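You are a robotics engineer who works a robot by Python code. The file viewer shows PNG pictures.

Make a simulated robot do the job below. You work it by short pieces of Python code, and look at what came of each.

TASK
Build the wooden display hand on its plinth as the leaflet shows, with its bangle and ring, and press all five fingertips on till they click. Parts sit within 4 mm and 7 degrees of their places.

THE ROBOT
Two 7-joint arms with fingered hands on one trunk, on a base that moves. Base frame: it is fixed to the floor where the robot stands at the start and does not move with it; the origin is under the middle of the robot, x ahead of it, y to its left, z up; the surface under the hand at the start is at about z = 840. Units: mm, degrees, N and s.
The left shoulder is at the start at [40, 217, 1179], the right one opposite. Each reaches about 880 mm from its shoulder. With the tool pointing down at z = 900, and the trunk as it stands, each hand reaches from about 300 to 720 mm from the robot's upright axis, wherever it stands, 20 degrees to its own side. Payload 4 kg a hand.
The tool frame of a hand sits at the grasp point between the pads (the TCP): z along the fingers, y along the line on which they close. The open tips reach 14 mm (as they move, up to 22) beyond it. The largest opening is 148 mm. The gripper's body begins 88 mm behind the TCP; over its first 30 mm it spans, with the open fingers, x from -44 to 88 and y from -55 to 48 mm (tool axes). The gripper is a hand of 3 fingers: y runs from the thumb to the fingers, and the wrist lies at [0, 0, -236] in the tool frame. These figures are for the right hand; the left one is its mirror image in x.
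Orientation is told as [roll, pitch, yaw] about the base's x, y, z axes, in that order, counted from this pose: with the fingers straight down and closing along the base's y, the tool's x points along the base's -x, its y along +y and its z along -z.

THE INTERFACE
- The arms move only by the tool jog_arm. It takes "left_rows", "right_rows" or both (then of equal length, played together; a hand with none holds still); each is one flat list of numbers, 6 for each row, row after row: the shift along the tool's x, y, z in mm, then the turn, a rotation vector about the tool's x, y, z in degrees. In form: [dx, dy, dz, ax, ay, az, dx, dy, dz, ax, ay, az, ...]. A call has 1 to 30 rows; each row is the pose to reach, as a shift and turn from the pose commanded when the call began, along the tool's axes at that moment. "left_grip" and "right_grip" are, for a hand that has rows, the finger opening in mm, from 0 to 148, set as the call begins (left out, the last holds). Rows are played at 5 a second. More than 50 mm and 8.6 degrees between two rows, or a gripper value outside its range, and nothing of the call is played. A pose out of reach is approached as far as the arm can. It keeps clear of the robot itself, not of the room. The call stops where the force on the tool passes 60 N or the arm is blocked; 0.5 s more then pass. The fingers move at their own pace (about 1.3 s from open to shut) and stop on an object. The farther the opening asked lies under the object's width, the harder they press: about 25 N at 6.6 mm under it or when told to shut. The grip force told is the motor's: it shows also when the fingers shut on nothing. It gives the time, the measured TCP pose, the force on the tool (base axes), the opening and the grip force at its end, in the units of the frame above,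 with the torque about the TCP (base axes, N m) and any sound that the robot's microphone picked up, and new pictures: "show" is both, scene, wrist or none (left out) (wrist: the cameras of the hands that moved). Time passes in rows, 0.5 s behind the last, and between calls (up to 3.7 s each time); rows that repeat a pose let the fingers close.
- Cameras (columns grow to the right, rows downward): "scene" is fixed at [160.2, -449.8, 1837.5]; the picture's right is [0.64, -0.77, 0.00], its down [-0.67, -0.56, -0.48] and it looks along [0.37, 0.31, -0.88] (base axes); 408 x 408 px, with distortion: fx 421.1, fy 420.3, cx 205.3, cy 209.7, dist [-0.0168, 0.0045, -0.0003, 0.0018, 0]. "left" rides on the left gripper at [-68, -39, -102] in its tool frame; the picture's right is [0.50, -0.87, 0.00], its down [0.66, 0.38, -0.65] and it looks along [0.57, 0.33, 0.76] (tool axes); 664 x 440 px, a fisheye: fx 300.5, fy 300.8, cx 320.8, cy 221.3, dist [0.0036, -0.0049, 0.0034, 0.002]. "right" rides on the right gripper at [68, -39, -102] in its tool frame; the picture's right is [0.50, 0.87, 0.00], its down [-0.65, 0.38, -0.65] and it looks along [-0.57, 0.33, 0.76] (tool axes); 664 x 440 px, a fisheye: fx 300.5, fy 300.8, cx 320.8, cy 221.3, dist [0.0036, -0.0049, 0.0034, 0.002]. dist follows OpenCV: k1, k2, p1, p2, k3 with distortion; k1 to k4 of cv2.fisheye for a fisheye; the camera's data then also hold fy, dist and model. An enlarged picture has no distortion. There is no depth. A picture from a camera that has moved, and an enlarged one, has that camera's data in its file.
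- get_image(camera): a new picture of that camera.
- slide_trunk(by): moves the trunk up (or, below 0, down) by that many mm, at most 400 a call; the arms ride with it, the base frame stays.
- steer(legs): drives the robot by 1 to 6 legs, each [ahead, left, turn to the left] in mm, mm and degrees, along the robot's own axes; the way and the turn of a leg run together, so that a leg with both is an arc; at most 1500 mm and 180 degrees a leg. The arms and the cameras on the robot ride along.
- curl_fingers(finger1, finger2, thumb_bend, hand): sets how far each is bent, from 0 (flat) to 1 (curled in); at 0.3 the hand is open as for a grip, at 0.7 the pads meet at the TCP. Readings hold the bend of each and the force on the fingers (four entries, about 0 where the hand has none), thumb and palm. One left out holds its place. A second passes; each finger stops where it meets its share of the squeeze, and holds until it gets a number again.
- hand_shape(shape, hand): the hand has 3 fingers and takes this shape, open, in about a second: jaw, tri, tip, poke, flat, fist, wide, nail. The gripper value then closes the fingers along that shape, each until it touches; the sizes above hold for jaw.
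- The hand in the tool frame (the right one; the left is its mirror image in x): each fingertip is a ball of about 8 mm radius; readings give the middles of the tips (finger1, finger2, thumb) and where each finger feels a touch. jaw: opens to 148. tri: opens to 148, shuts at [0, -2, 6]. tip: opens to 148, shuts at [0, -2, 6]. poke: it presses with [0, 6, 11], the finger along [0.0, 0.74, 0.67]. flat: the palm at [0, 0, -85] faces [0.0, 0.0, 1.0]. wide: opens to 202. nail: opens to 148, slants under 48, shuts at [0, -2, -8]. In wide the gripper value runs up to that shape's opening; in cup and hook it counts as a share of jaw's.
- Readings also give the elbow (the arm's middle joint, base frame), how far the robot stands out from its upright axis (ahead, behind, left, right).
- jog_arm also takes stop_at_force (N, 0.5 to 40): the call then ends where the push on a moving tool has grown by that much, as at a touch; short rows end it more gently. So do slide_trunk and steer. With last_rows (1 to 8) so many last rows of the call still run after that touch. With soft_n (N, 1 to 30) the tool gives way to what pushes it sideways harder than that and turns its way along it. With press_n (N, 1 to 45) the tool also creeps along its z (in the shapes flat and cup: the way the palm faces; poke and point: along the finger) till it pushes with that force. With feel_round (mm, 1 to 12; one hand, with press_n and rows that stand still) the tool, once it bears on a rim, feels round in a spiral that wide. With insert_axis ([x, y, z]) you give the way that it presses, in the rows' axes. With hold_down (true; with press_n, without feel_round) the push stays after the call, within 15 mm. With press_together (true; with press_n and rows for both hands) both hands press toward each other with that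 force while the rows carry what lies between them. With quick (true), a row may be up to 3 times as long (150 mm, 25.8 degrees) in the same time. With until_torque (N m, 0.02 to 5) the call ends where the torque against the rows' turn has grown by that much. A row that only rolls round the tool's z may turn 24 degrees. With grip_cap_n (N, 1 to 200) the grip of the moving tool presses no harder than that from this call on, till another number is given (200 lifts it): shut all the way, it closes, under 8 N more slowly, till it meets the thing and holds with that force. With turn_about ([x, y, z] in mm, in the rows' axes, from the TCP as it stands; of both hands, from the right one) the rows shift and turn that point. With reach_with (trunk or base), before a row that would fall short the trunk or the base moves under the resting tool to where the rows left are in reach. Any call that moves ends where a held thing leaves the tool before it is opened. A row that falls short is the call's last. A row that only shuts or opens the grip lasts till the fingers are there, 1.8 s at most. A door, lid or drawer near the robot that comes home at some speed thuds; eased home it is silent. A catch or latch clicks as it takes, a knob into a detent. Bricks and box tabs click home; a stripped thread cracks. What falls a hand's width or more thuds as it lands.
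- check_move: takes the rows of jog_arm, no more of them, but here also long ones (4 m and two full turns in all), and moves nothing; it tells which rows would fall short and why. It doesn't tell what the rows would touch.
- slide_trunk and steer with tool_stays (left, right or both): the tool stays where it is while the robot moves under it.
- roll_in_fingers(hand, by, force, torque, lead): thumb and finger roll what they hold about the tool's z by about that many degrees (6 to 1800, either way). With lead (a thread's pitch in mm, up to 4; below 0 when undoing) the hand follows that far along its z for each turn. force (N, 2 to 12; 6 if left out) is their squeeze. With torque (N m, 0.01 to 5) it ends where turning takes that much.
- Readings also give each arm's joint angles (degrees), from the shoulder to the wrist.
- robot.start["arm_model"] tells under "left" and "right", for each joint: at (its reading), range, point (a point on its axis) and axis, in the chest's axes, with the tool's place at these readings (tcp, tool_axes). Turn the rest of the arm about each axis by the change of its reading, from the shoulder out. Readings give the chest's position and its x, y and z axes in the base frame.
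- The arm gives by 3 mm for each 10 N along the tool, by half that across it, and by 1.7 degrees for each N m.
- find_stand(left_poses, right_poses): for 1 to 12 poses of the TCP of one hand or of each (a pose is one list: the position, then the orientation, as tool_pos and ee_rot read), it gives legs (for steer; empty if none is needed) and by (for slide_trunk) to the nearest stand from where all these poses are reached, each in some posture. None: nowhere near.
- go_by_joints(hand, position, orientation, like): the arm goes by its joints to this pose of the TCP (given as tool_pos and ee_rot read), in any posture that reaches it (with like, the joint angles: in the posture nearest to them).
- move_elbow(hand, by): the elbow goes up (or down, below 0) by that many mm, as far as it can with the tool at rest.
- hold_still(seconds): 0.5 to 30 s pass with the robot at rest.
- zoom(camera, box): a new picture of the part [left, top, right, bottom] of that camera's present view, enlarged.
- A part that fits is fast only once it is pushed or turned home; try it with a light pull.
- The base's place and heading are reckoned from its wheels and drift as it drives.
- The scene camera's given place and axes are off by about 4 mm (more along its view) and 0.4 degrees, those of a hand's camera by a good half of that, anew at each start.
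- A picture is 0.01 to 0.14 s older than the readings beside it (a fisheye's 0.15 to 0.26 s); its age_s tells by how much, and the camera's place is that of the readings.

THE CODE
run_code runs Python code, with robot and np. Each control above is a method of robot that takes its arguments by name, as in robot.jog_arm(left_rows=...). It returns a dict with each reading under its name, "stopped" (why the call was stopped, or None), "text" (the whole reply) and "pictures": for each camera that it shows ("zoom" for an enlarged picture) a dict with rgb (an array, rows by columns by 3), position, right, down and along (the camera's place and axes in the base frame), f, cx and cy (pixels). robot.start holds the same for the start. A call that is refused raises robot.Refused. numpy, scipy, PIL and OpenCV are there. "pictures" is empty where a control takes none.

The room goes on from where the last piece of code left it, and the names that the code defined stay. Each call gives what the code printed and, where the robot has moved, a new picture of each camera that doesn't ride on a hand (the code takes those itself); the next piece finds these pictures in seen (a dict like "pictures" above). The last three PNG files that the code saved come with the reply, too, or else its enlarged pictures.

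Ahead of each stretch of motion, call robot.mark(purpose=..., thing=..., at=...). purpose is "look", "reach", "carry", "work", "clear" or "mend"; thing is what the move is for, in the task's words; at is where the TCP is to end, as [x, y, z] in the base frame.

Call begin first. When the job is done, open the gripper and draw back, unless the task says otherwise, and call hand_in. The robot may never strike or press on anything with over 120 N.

Request:
begin()

```text
The code runs in /workdir/runs/start0.
t: 0.0
left_tool_pos: [488.9, 21.0, 1169.2]
left_ee_rot: [0.0, 0.1, 0.0]
left_force: [0.2, 0.1, -0.9]
left_torque: [-0.01, -0.01, 0.02]
left_gripper_width: 148.1
left_grip_force: 0.0
left_shape: jaw
left_bend: [0.3, 0.3, 0.3]
left_finger forces: [0.0, 0.0, 0.0, 0.0, 0.1, 0.0]
left_fingertips: [[-70.4, 41.2, 5.3], [71.1, 41.0, 5.9], [0.2, -81.3, 6.0]]
left_joint angles: [119.8, 12.6, -94.3, 79.6, -102.9, 120.3, -63.3]
left_elbow: [358.2, 267.0, 1356.2]
right_tool_pos: [364.5, -383.7, 1077.4]
right_ee_rot: [0.0, 0.1, 0.0]
right_force: [0.3, 0.5, -0.9]
right_torque: [-0.02, 0.0, 0.02]
right_gripper_width: 147.8
right_grip_force: 0.1
right_shape: jaw
right_bend: [0.3, 0.3, 0.3]
right_finger forces: [0.0, 0.0, 0.0, 0.0, 0.0, 0.1]
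right_fingertips: [[70.4, 40.5, 6.1], [-70.7, 41.2, 5.9], [-0.4, -81.6, 5.6]]
right_joint angles: [-11.9, 131.0, 8.5, 119.1, -78.3, 78.7, 97.2]
right_elbow: [119.3, -489.0, 1410.6]
trunk travel left (down, up): [-350.0, 156.0]
robot x, y, heading: [-0.1, -0.1, 0.0]
stands out: [584.0, 276.0, 331.0, 572.0]
chest position: [3.7, -2.0, 1178.3]
chest axes: [[1.0, 0.0, -0.0039], [0.0, 1.0, 0.0015], [0.0039, -0.0015, 1.0]]
at 0 s; pictures: scene
```

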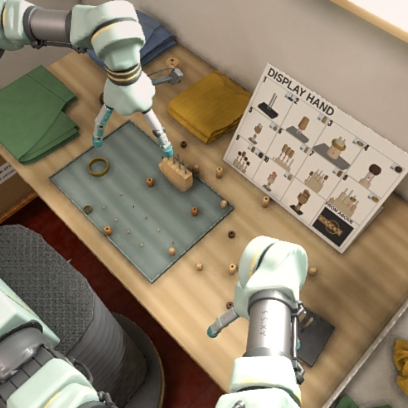

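```python
from PIL import Image
import cv2
print(robot.start.keys())
def save(p,name,scale=1):
    im=Image.fromarray(np.asarray(p['rgb']).astype(np.uint8))
    if scale!=1: im=im.resize((int(im.width*scale),int(im.height*scale)),Image.LANCZOS)
    im.save(name)
z=robot.zoom(camera='scene',box=[220,55,408,255])
p=z['pictures']['zoom']
print({k:(v if k!='rgb' else v.shape) for k,v in p.items()})
save(p,'leaf.png')
print(robot.start['arm_model'])
```

```text
dict_keys(['stopped', 'text', 't', 'left_tool_pos', 'left_ee_rot', 'left_force', 'left_torque', 'left_gripper_width', 'left_grip_force', 'left_shape', 'left_bend', 'left_finger forces', 'left_fingertips', 'left_joint angles', 'left_elbow', 'right_tool_pos', 'right_ee_rot', 'right_force', 'right_torque', 'right_gripper_width', 'right_grip_force', 'right_shape', 'right_bend', 'right_finger forces', 'right_fingertips', 'right_joint angles', 'right_elbow', 'trunk travel left (down, up)', 'robot x, y, heading', 'stands out', 'chest position', 'chest axes', 'pictures', 'arm_model'])
{'position': array([ 160.2, -449.8, 1837.5]), 'right': array([ 0.6418, -0.7669,  0.    ]), 'down': array([-0.6713, -0.5618, -0.4835]), 'along': array([ 0.3708,  0.3103, -0.8753]), 'f': 854.8, 'cx': -17.2, 'cy': 315.5, 'age_s': 0.046, 'rgb': (408, 408, 3)}
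{'left': {'at': [119.8, 12.58, -94.28, 79.6, -102.94, 120.29, -63.27], 'range': [[-66.0, 170.0], [-23.0, 147.0], [-147.0, 147.0], [2.0, 144.0], [-164.0, 164.0], [-164.0, 164.0], [-172.0, 172.0]], 'point': [[35.4, 148.2, 0.7], [35.4, 218.3, 0.6], [128.0, 242.3, 54.1], [350.8, 268.9, 180.2], [407.9, 199.1, 206.2], [478.6, 25.7, 231.3], [478.9, 25.6, 176.3]], 'axis': [[0.0, -1.0, 0.0015], [-0.5003, 0.0013, 0.8658], [-0.845, -0.2186, -0.488], [0.4849, 0.0716, -0.8717], [-0.3743, 0.9177, -0.1329], [0.3858, 0.7749, 0.5008], [-0.0066, 0.0026, 1.0]], 'slides': [False, False, False, False, False, False, False], 'tcp': [480.1, 25.1, -4.4], 'tool_axes': [[-1.0, -0.0005, -0.0066], [-0.0005, 1.0, -0.0026], [0.0066, -0.0026, -1.0]]}, 'right': {'at': [-11.9, 131.01, 8.52, 119.05, -78.25, 78.71, 97.15], 'range': [[-66.0, 170.0], [-23.0, 147.0], [-147.0, 147.0], [2.0, 144.0], [-164.0, 164.0], [-164.0, 164.0], [-172.0, 172.0]], 'point': [[35.4, -144.6, 1.2], [35.4, -214.8, 1.3], [50.0, -297.4, 71.8], [113.7, -487.1, 233.7], [203.0, -465.4, 214.4], [354.4, -380.2, 140.4], [354.8, -380.3, 85.4]], 'axis': [[0.0, -1.0, 0.0015], [-0.9793, 0.0003, 0.2025], [0.1329, -0.7536, 0.6438], [0.006, 0.6501, 0.7598], [0.8019, 0.4508, -0.3921], [-0.1044, 0.8586, -0.5019], [0.0067, -0.0012, -1.0]], 'slides': [False, False, False, False, False, False, False], 'tcp': [356.0, -380.5, -95.3], 'tool_axes': [[-1.0, 0.0, -0.0067], [0.0001, 1.0, -0.0012], [0.0067, -0.0012, -1.0]]}}
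at 0 s; pictures: leaf.png
```

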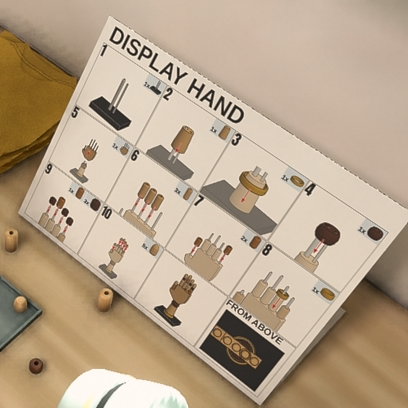

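```python
def zoomp(cam,box):
    return robot.zoom(camera=cam,box=[int(b) for b in box])['pictures']['zoom']
def montage(ps,cols,name,scale=1):
    ims=[Image.fromarray(np.asarray(p['rgb'] if isinstance(p,dict) else p).astype(np.uint8)) for p in ps]
    ims=[i.resize((int(i.width*scale),int(i.height*scale)),Image.LANCZOS) for i in ims]
    w=max(i.width for i in ims);h=max(i.height for i in ims)
    rows=(len(ims)+cols-1)//cols
    M=Image.new('RGB',(w*cols,h*rows))
    for k,i in enumerate(ims): M.paste(i,((k%cols)*w,(k//cols)*h))
    M.save(name)
cs=[(273,103),(303,123),(335,146),(371,176),(258,132),(285,155),(315,181),(347,205),(243,158),(271,180),(300,202),(332,225)]
Z=[zoomp('scene',[c[0]-27,c[1]-27,c[0]+27,c[1]+27]) for c in cs]
montage(Z[:4],2,'a.png',1.4);montage(Z[4:8],2,'b.png',1.4);montage(Z[8:],2,'c.png',1.4)
```

```text
at 0 s; pictures: a.png, b.png, c.png
```

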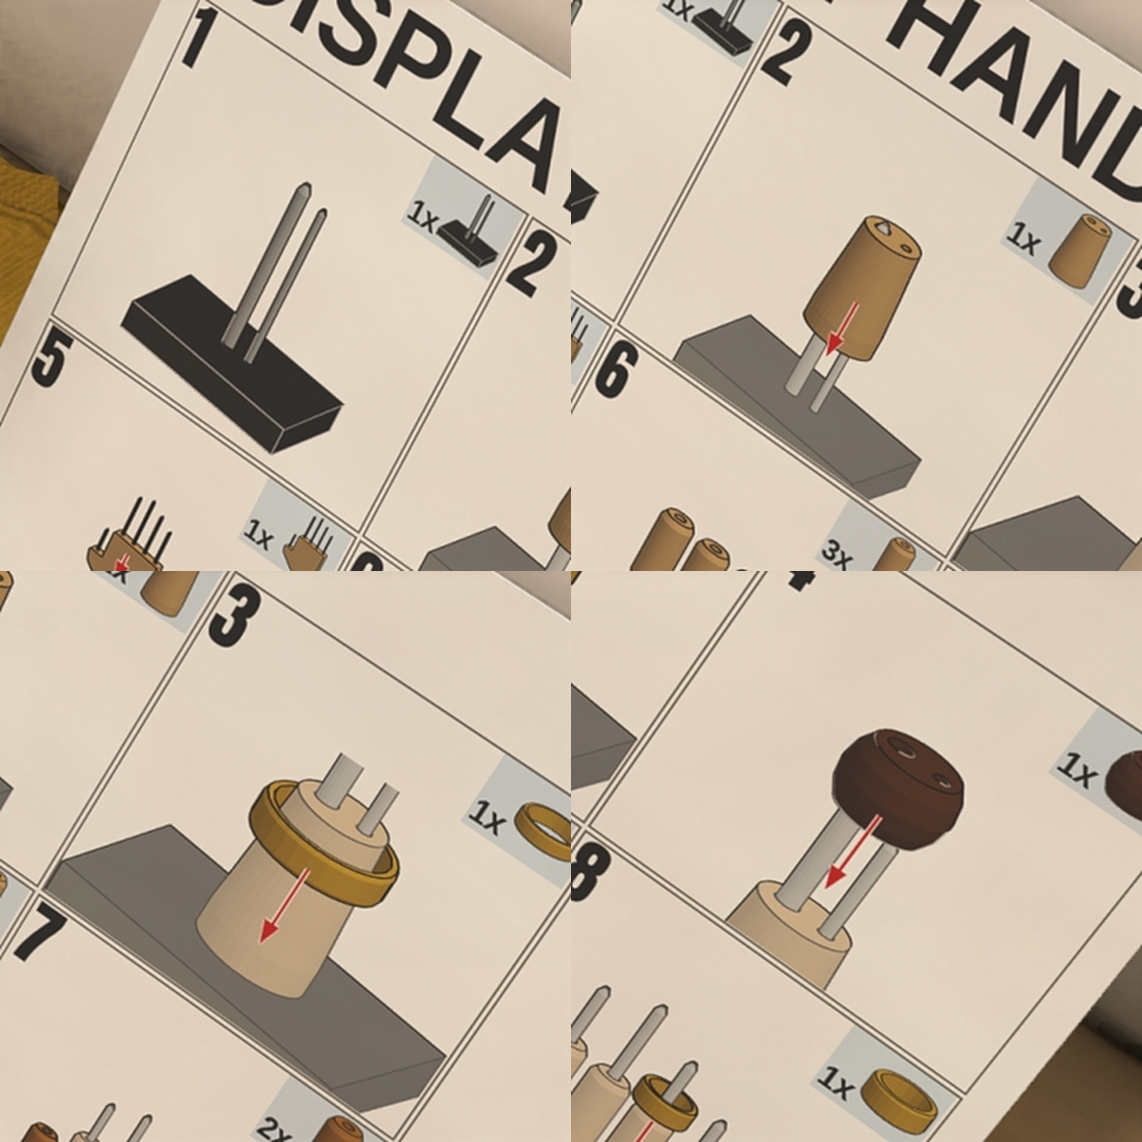

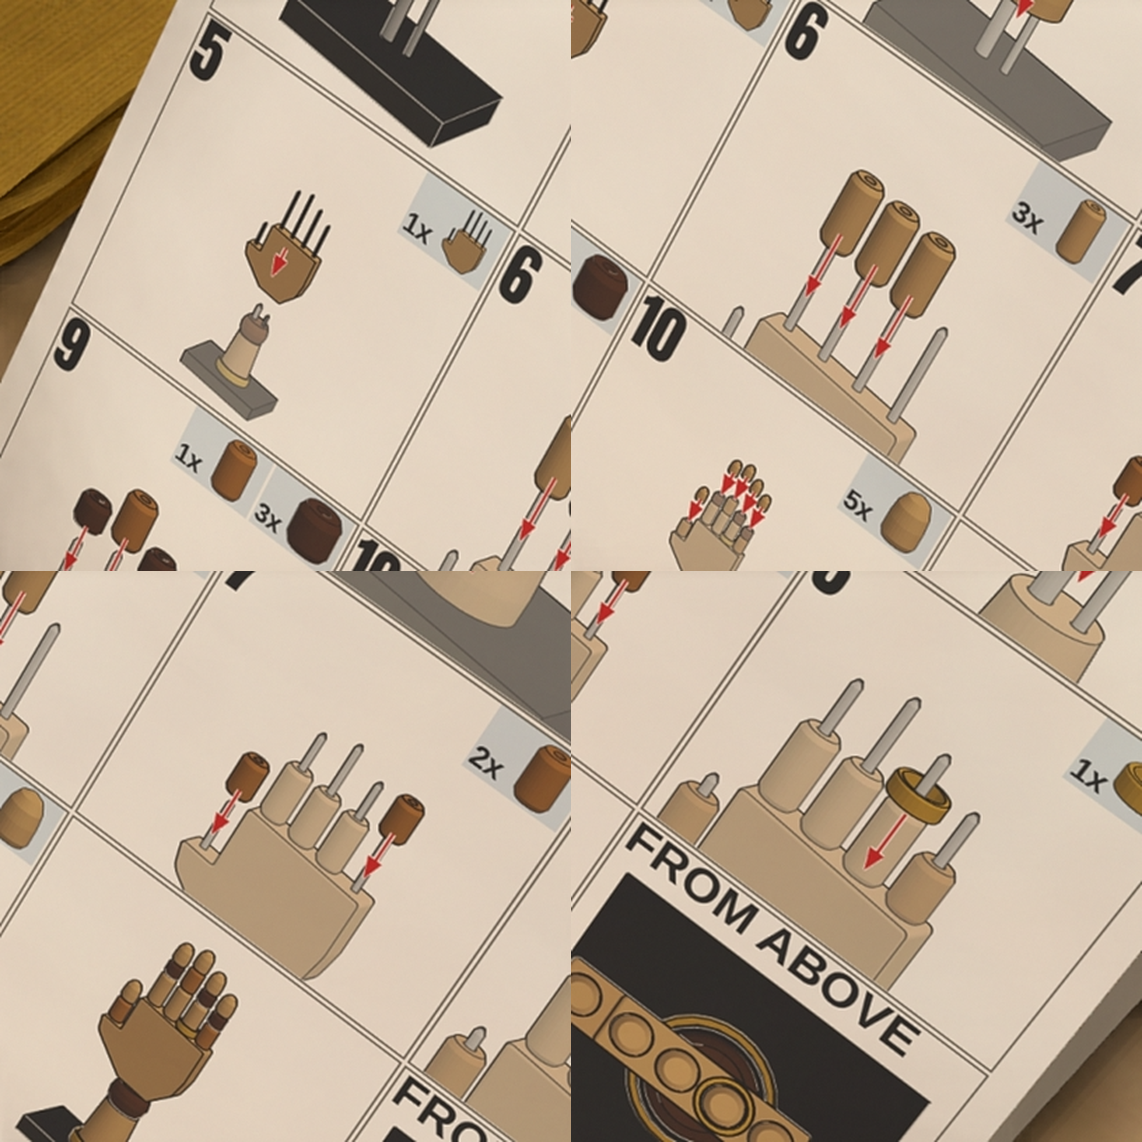

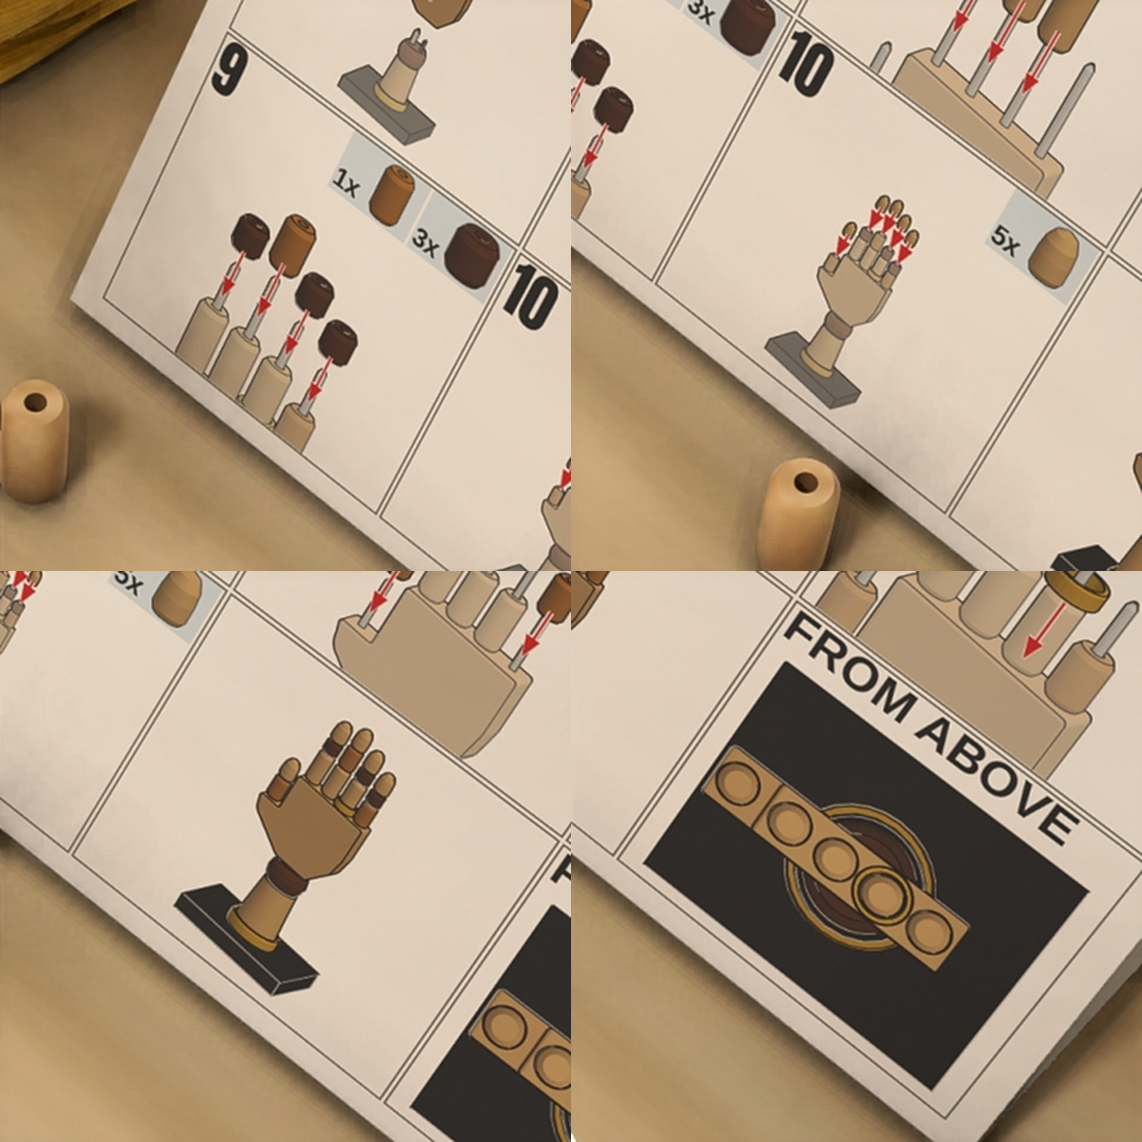

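```python
L=robot.get_image(camera='left')['pictures']['left'];R=robot.get_image(camera='right')['pictures']['right']
print({k:(v if k!='rgb' else v.shape) for k,v in L.items()})
montage([L,R],1,'a.png',1.6)
Z=[zoomp('scene',b) for b in [[45,110,155,220],[135,110,245,220],[70,185,180,295],[160,190,270,300]]]
montage(Z,2,'b.png',1.6)
Z=[zoomp('scene',b) for b in [[130,30,220,120],[250,240,370,380],[0,0,408,408],[170,250,280,360]]]
montage(Z,2,'c.png',1.6)
```

```text
{'position': array([ 556. ,  -17.2, 1272.1]), 'right': array([-0.4993, -0.8664, -0.0016]), 'down': array([-0.6557,  0.3766,  0.6545]), 'along': array([-0.5664,  0.3278, -0.7561]), 'f': 300.5, 'cx': 320.8, 'cy': 221.3, 'fy': 300.8, 'dist': array([ 0.0036, -0.0049,  0.0034,  0.002 ]), 'model': 'fisheye', 'age_s': 0.23, 'rgb': (440, 664, 3)}
at 0 s; pictures: a.png, b.png, c.png
```

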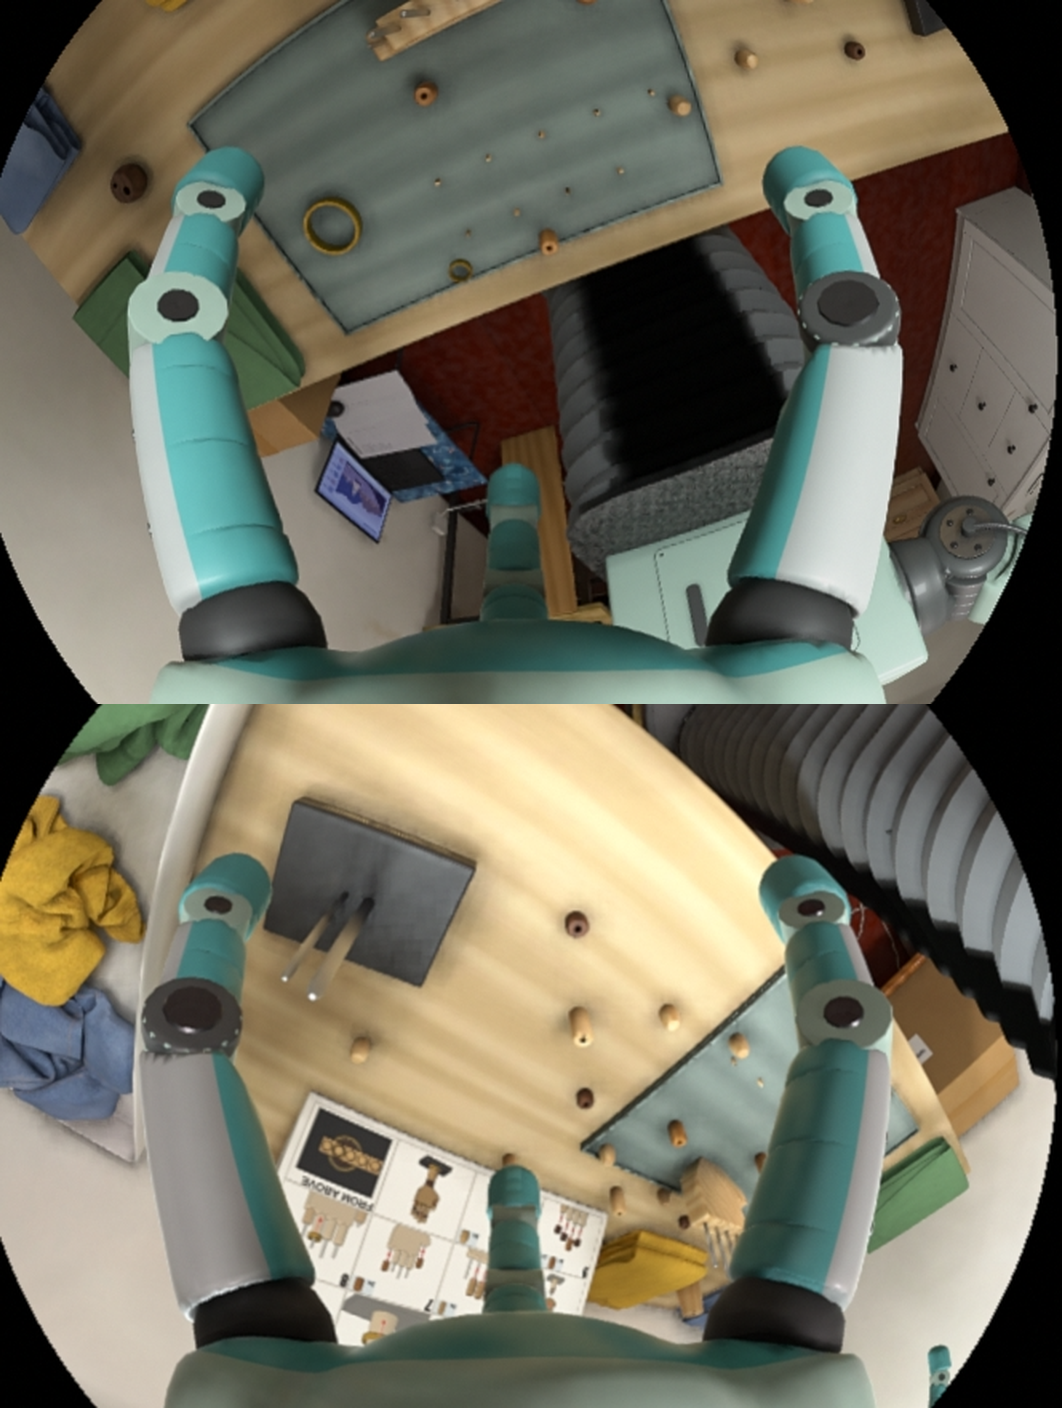

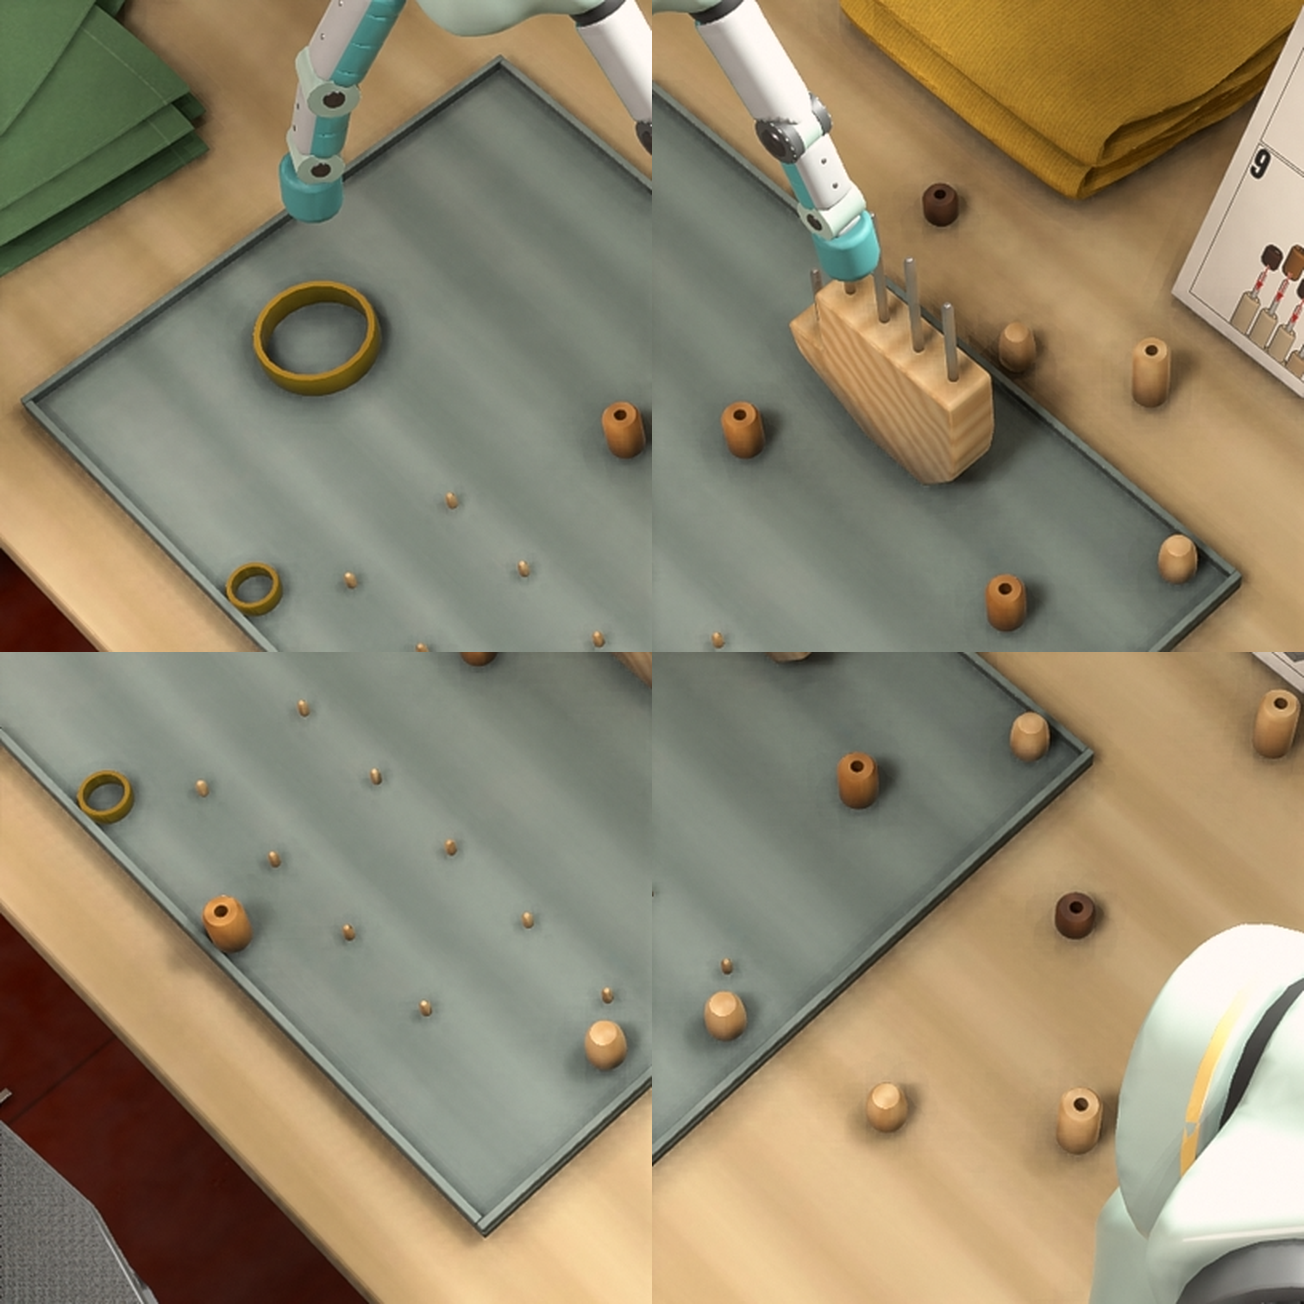

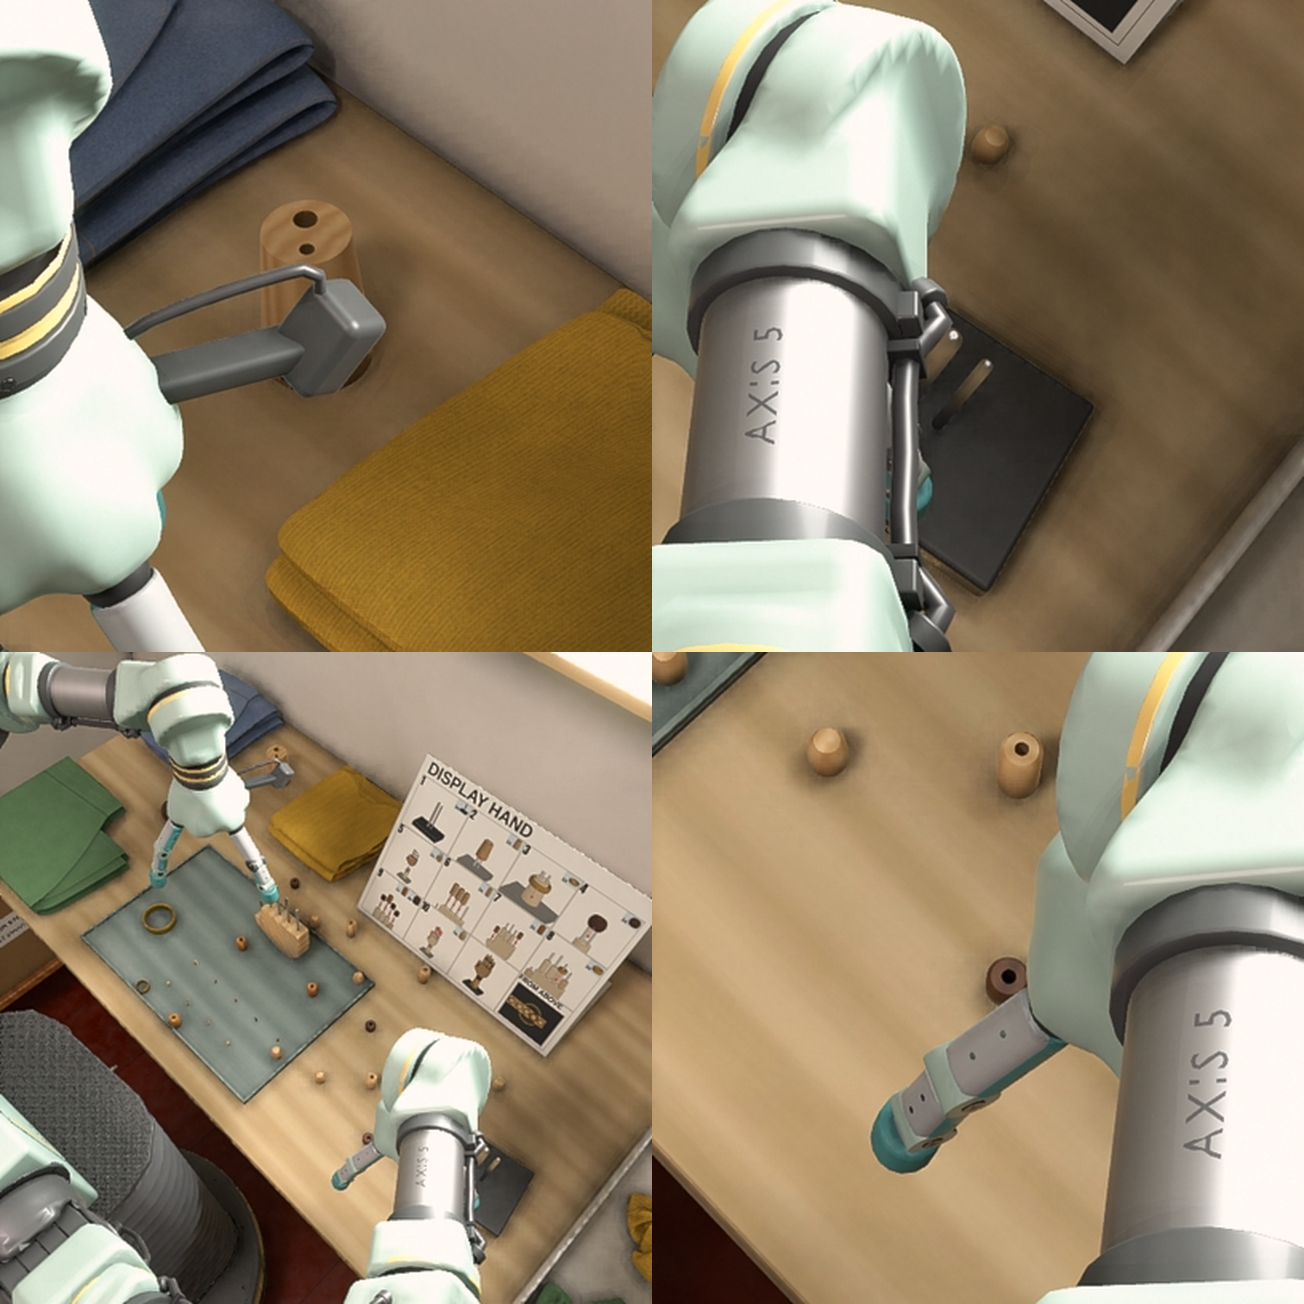

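```python
from scipy.spatial.transform import Rotation as Ro
from scipy.optimize import least_squares
from PIL import ImageDraw
np.set_printoptions(precision=2,suppress=True,linewidth=160)
def Rcam(p): 
    M=np.stack([p['right'],p['down'],p['along']],1); u,s,vt=np.linalg.svd(M); return u@vt
def Kof(p): return np.array([[p['f'],0,p['cx']],[0,p.get('fy',p['f']),p['cy']],[0,0,1.]])
def rayc(p,u,v):
    pt=np.array([[[u,v]]],float)
    if p.get('model')=='fisheye':
        x=(u-p['cx'])/p['f'];y=(v-p['cy'])/p['fy'];td=np.hypot(x,y);k=p['dist'];th=td
        for _ in range(20): th=td/(1+k[0]*th**2+k[1]*th**4+k[2]*th**6+k[3]*th**8)
        d=np.array([x/td*np.sin(th),y/td*np.sin(th),np.cos(th)])
    elif 'dist' in p:
        x,y=cv2.undistortPoints(pt,Kof(p),np.array(p['dist'],float))[0,0]; d=np.array([x,y,1])
    else: d=np.array([(u-p['cx'])/p['f'],(v-p['cy'])/p.get('fy',p['f']),1])
    return d/np.linalg.norm(d)
def ray(p,u,v): return np.array(p['position'],float),Rcam(p)@rayc(p,u,v)
def projc(p,c):
    c=np.atleast_2d(c)
    if p.get('model')=='fisheye':
        r=np.hypot(c[:,0],c[:,1])+1e-12;th=np.arctan2(r,c[:,2]);k=p['dist']
        td=th*(1+k[0]*th**2+k[1]*th**4+k[2]*th**6+k[3]*th**8)
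        return np.stack([p['cx']+p['f']*td*c[:,0]/r,p['cy']+p['fy']*td*c[:,1]/r],1)
    if 'dist' in p:
        return cv2.projectPoints(c.astype(float),np.zeros(3),np.zeros(3),Kof(p),np.array(p['dist'],float))[0][:,0]
    return np.stack([p['cx']+p['f']*c[:,0]/c[:,2],p['cy']+p.get('fy',p['f'])*c[:,1]/c[:,2]],1)
def proj(p,X):
    X=np.array(X,float); o=projc(p,(np.atleast_2d(X)-p['position'])@Rcam(p)); return o[0] if X.ndim==1 else o
def onz(p,u,v,z):
    o,d=ray(p,u,v); return o+d*(z-o[2])/d[2]
def tri(rs):
    A=np.zeros((3,3));b=np.zeros(3)
    for o,d in rs:
        M=np.eye(3)-np.outer(d,d);A+=M;b+=M@o
    X=np.linalg.solve(A,b)
    return X,[round(float(np.linalg.norm(np.cross(X-o,d))),2) for o,d in rs]
def grid(p,scale=1.5,step=50,marks=None):
    im=Image.fromarray(np.asarray(p['rgb']).astype(np.uint8));w,h=im.size
    im=im.resize((int(w*scale),int(h*scale)),Image.LANCZOS);d=ImageDraw.Draw(im)
    for x in range(0,w,step):
        d.text(((x+.5)*scale+2,0),str(x),fill=(255,0,255))
        for y in range(0,h,step):
            a,b=(x+.5)*scale,(y+.5)*scale;d.line([a-3,b,a+3,b],fill=(255,0,255));d.line([a,b-3,a,b+3],fill=(255,0,255))
    for y in range(step,h,step): d.text((0,(y+.5)*scale+2),str(y),fill=(255,0,255))
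    if marks is not None:
        for m in marks:
            a,b=(m[0]+.5)*scale,(m[1]+.5)*scale;d.ellipse([a-1.5,b-1.5,a+1.5,b+1.5],fill=(0,255,0))
    return np.array(im)
S0=robot.get_image(camera='scene')['pictures']['scene'];L0=L;R0=R
ZR1=zoomp('right',[150,45,310,205]);print({k:(v if k!='rgb' else v.shape) for k,v in ZR1.items()})
ZR2=zoomp('right',[410,270,490,360])
ZL1=zoomp('left',[220,0,340,80])
ZL2=zoomp('left',[50,85,110,145])
montage([grid(z) for z in [ZR1,ZR2,ZL1,ZL2]],2,'a.png')
```

```text
{'position': array([ 294.4, -422.8, 1179.9]), 'right': array([-0.5 ,  0.87,  0.  ]), 'down': array([0.66, 0.38, 0.65]), 'along': array([ 0.56,  0.33, -0.76]), 'f': 938.2, 'cx': 695.5, 'cy': 714.5, 'age_s': 0.209, 'rgb': (664, 664, 3)}
at 0 s; pictures: a.png
```

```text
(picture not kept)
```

```python
CUR={'scene':S0,'left':L0,'right':R0}
def zoomat(cam,X,size,p=None,minpx=None):
    p=p or CUR[cam]; X=np.array(X,float)
    uv=proj(p,X); d=np.linalg.norm(X-p['position'])
    h=max(size/2/d*p['f'],minpx or 10)
    H,W=p['rgb'].shape[:2]
    if not(0<=uv[0]<W and 0<=uv[1]<H): return None
    b=[max(0,uv[0]-h),max(0,uv[1]-h),min(W,uv[0]+h),min(H,uv[1]+h)]
    return robot.zoom(camera=cam,box=[int(round(x)) for x in b])['pictures']['zoom']
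def virt(p,X,size,n=300,up=(0,0,1)):
    """re-aim picture p at X as a pinhole view, n px over size mm"""
    X=np.array(X,float);o=np.array(p['position'],float);a=X-o;d=np.linalg.norm(a);a/=d
    r=np.cross(a,up);r/=np.linalg.norm(r);dn=np.cross(a,r);f=n*d/size;c=(n-1)/2
    uu,vv=np.meshgrid(np.arange(n),np.arange(n))
    D=a+((uu.ravel()-c)/f)[:,None]*r+((vv.ravel()-c)/f)[:,None]*dn
    m=projc(p,D@Rcam(p)).astype(np.float32).reshape(n,n,2)
    rgb=cv2.remap(np.asarray(p['rgb']).astype(np.uint8),m[...,0],m[...,1],cv2.INTER_CUBIC)
    q=dict(position=o,right=r,down=dn,along=a,f=f,cx=c,cy=c,rgb=rgb)
    for k in ('tcp','Rt','cam'):
        if k in p:q[k]=p[k]
    return q
px={'long1':(219,172),'long2':(266,201),'long3':(232,268),'med1':(150,181),'med2':(194,211),'med3':(108,230),'dark1':(184,144),'dark2':(231,234),'dark3':(229,305),
'cap1':(197,168),'cap2':(224,204),'cap3':(172,250),'cap4':(199,266),'cap5':(313,271),'ring':(88,209),'bangle':(98,167)}
P={k:onz(S0,*v,852) for k,v in px.items()}
for k in P:print(k,P[k])
V0={}
for k in P:
    for cam in CUR:
        sz=90 if k=='bangle' else 60
        z=zoomat(cam,P[k],sz*1.3)
        if z is not None: V0[k,cam]=virt(z,P[k],sz,240)
blank=np.zeros((240,240,3),np.uint8)
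ks=list(P)
for name,kk in zip('abc',[ks[:6],ks[6:11],ks[11:]]):
    montage([grid(V0[k,c],1,40) if (k,c) in V0 else blank for c in CUR for k in kk],len(kk),name+'.png')
```

```text
long1 [695.46 -52.09 852.  ]
long2 [ 703.62 -209.01  852.  ]
long3 [ 493.08 -257.65  852.  ]
med1 [548.99  76.13 852.  ]
med2 [555.26 -79.86 852.  ]
med3 [368.19  55.38 852.  ]
dark1 [706.44  88.73 852.  ]
dark2 [ 565.12 -197.74  852.  ]
dark3 [ 414.85 -310.05  852.  ]
cap1 [666.13   4.24 852.  ]
cap2 [ 623.46 -127.79  852.  ]
cap3 [ 433.47 -110.76  852.  ]
cap4 [ 444.49 -191.39  852.  ]
cap5 [ 615.44 -416.28  852.  ]
ring [377.27 142.31 852.  ]
bangle [488.44 222.3  852.  ]
at 0 s; pictures: a.png, b.png, c.png
```

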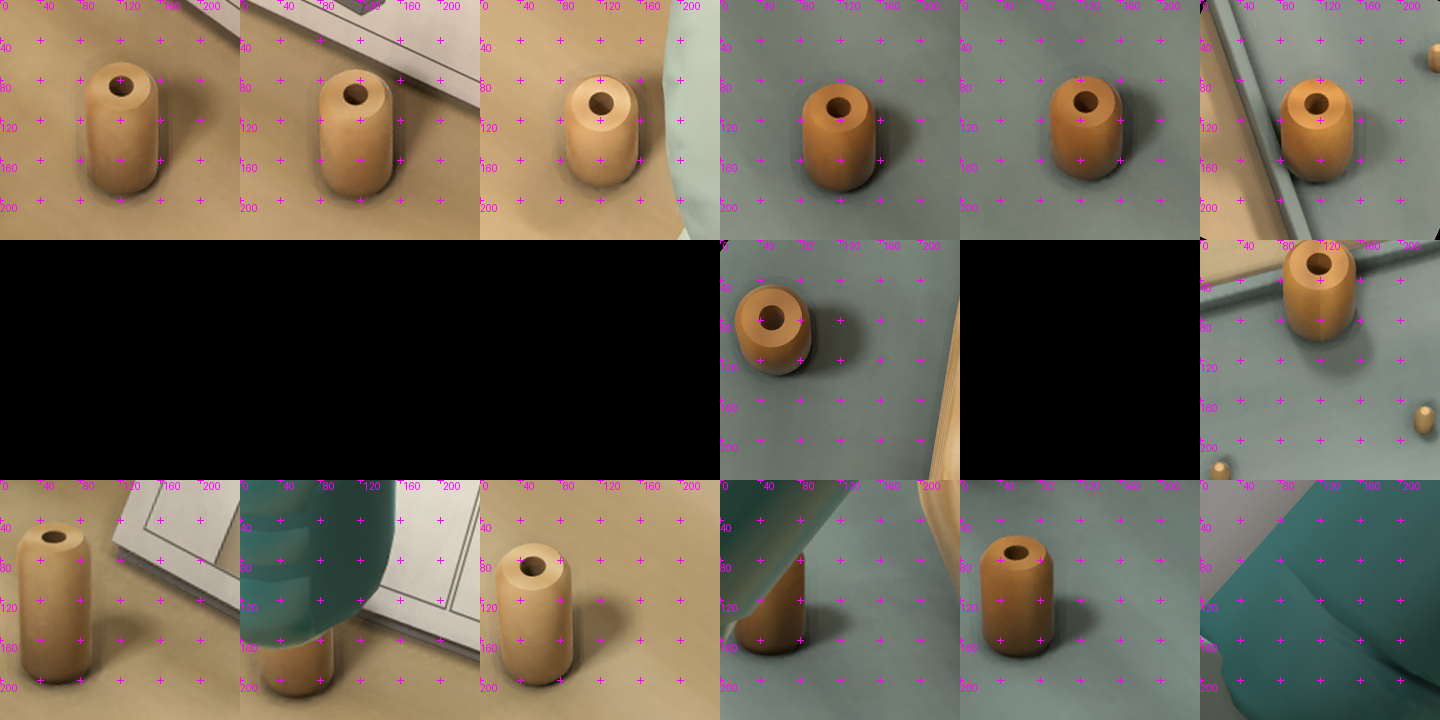

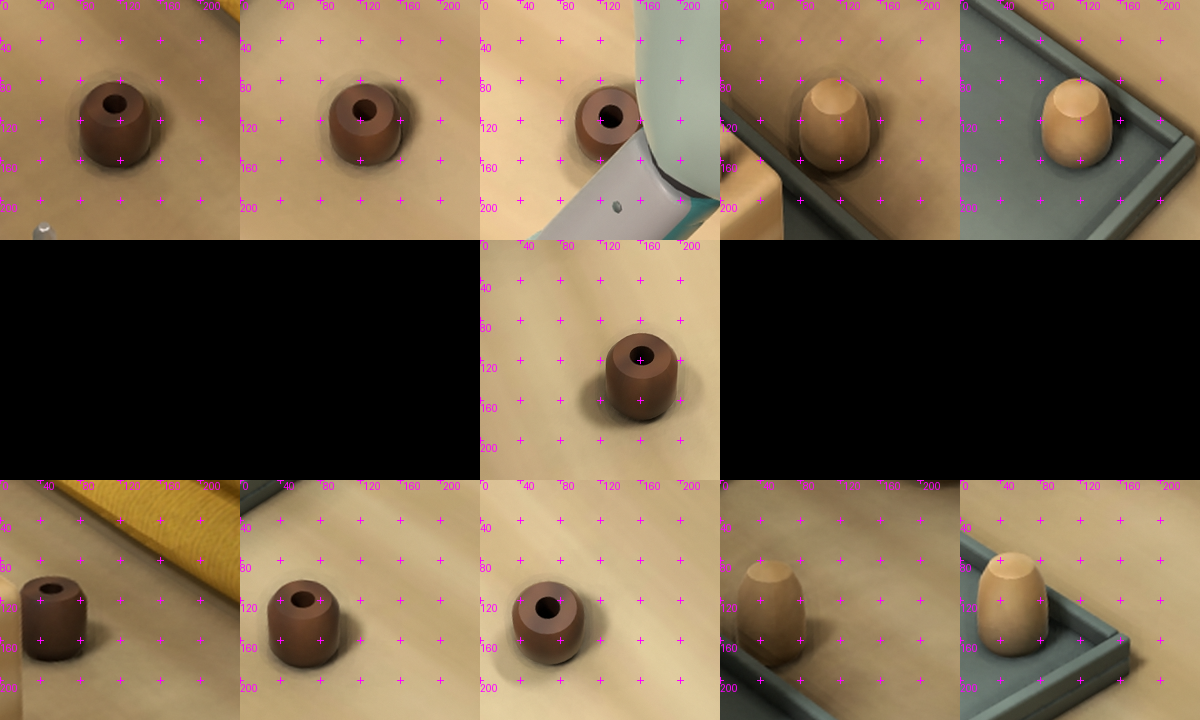

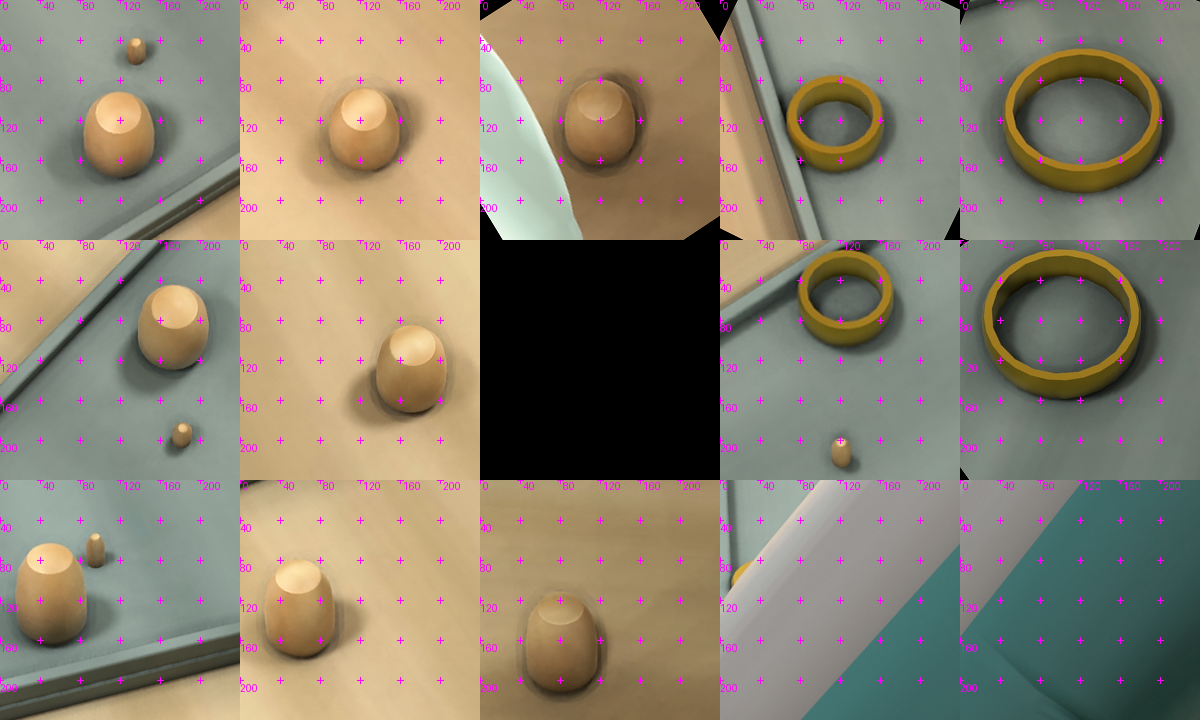

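```python
for (k,c),v in V0.items(): v['cam']=c
def darkblob(p,u,v,r=16):
    g=np.asarray(p['rgb']).astype(float)[...,0]
    yy,xx=np.mgrid[:g.shape[0],:g.shape[1]]
    m=(xx-u)**2+(yy-v)**2<r*r
    lo=np.percentile(g[m],5);hi=np.percentile(g[m],85)
    b=((g<lo+(hi-lo)*.62)&m).astype(np.uint8)
    n,lab=cv2.connectedComponents(b);l=lab[int(round(v)),int(round(u))]
    if l==0:return u,v
    c=max(cv2.findContours((lab==l).astype(np.uint8),cv2.RETR_EXTERNAL,cv2.CHAIN_APPROX_NONE)[0],key=len)
    M=cv2.moments(cv2.convexHull(c));return M['m10']/M['m00'],M['m01']/M['m00']
raw={'scene':dict(long1=(121,86),long2=(115,94),long3=(121,103),med1=(118,107),med2=(125,101),med3=(116,104),dark1=(114,104),dark2=(124,110),dark3=(130,116),cap1=(113,96),cap2=(116,97),cap3=(118,112),cap4=(123,109),cap5=(119,100),ring=(114,114),bangle=(122,109)),
'left':dict(med1=(51,77),med3=(118,23),dark3=(161,115),cap3=(174,67),cap4=(172,106),ring=(125,50),bangle=(102,75)),
'right':dict(long1=(54,57),long3=(52,86),med2=(56,72),dark1=(51,108),dark2=(62,119),dark3=(67,127),cap1=(49,91),cap2=(51,86),cap3=(50,78),cap4=(58,97),cap5=(80,128))}
OBS=[]
def addobs(name,p,u,v,cam=None,sig=0.3):
    # stored as a ray in the base frame with the camera's nominal pose
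    o,d=ray(p,u,v); OBS.append(dict(name=name,cam=cam or p['cam'],o=o,d=d,Rt=p.get('Rt'),sig=sig))
RT0={'left':None,'right':None}
def Rtool(rot): return Ro.from_euler('xyz',rot,degrees=True).as_matrix()@np.diag([-1.,1,-1])
for h in RT0: RT0[h]=Rtool(robot.start[h+'_ee_rot'])
for c in raw:
    for k,(u,v) in raw[c].items():
        if k[:3] in('lon','med','dar'): u,v=darkblob(V0[k,c],u,v,17)
        if c!='scene': V0[k,c]['Rt']=RT0[c]
        addobs(k,V0[k,c],u,v,sig=0.4 if c=='scene' else 0.3)
for k in P:
    rs=[(o['o'],o['d']) for o in OBS if o['name']==k]
    if len(rs)>1:print(k,*tri(rs))
print('forearm top',onz(S0,173,62,920),'ball',onz(L0,80,114,865))
for z in (850,855,860):print([onz(ZR1,*q,z) for q in [(178,110),(620,327),(514,575),(143,429),(338,370),(394,391)]])
A=[]
for cam,X,s in [('scene',onz(S0,173,66,905),120),('scene',onz(S0,177,172,890),170),('scene',[540,-455,900],170),('right',onz(S0,177,172,890)+[-10,10,0],170),('right',[510,-450,900],170),('left',onz(L0,80,114,855),70)]:
    z=zoomat(cam,X,s*1.25);v=virt(z,X,s,480);v['cam']=cam;v['Rt']=RT0.get(cam);A.append(v)
montage([grid(v,1,40) for v in A],3,'a.png')
```

```text
long1 [683.68 -51.71 876.56] [7.9, 7.9]
long3 [ 480.67 -257.18  880.11] [7.76, 7.76]
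med1 [536.85  72.26 878.85] [7.79, 7.79]
med2 [542.57 -83.81 876.83] [7.76, 7.76]
med3 [361.    52.82 880.13] [7.19, 7.19]
dark1 [698.56  93.59 857.49] [8.04, 8.04]
dark2 [ 559.85 -193.62  856.02] [7.9, 7.9]
dark3 [ 408.23 -306.89  855.81] [9.5, 3.33, 6.22]
cap1 [657.14   8.56 863.59] [7.97, 7.97]
cap2 [ 614.38 -123.86  867.35] [7.93, 7.93]
cap3 [ 422.05 -108.75  868.93] [9.79, 4.72, 5.62]
cap4 [ 436.52 -186.86  861.79] [9.73, 4.0, 5.95]
cap5 [ 628.5  -410.43  835.32] [4.75, 4.75]
ring [372.53 143.84 865.95] [7.0, 7.0]
bangle [483.   216.01 878.3 ] [6.41, 6.41]
forearm top [885.92 288.37 920.  ] ball [669.64 397.29 865.  ]
[array([ 411.2 , -532.62,  850.  ]), array([ 401.63, -389.83,  850.  ]), array([ 512.04, -382.46,  850.  ]), array([ 521.64, -525.02,  850.  ]), array([ 464.4, -469.2,  850. ]), array([ 461.87, -449.72,  850.  ])]
[array([ 409.43, -530.96,  855.  ]), array([ 400.01, -390.33,  855.  ]), array([ 508.74, -383.07,  855.  ]), array([ 518.2 , -523.48,  855.  ]), array([ 461.82, -468.5 ,  855.  ]), array([ 459.33, -449.31,  855.  ])]
[array([ 407.66, -529.29,  860.  ]), array([ 398.38, -390.83,  860.  ]), array([ 505.44, -383.68,  860.  ]), array([ 514.75, -521.93,  860.  ]), array([ 459.25, -467.8 ,  860.  ]), array([ 456.79, -448.91,  860.  ])]
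at 0 s; pictures: a.png
```

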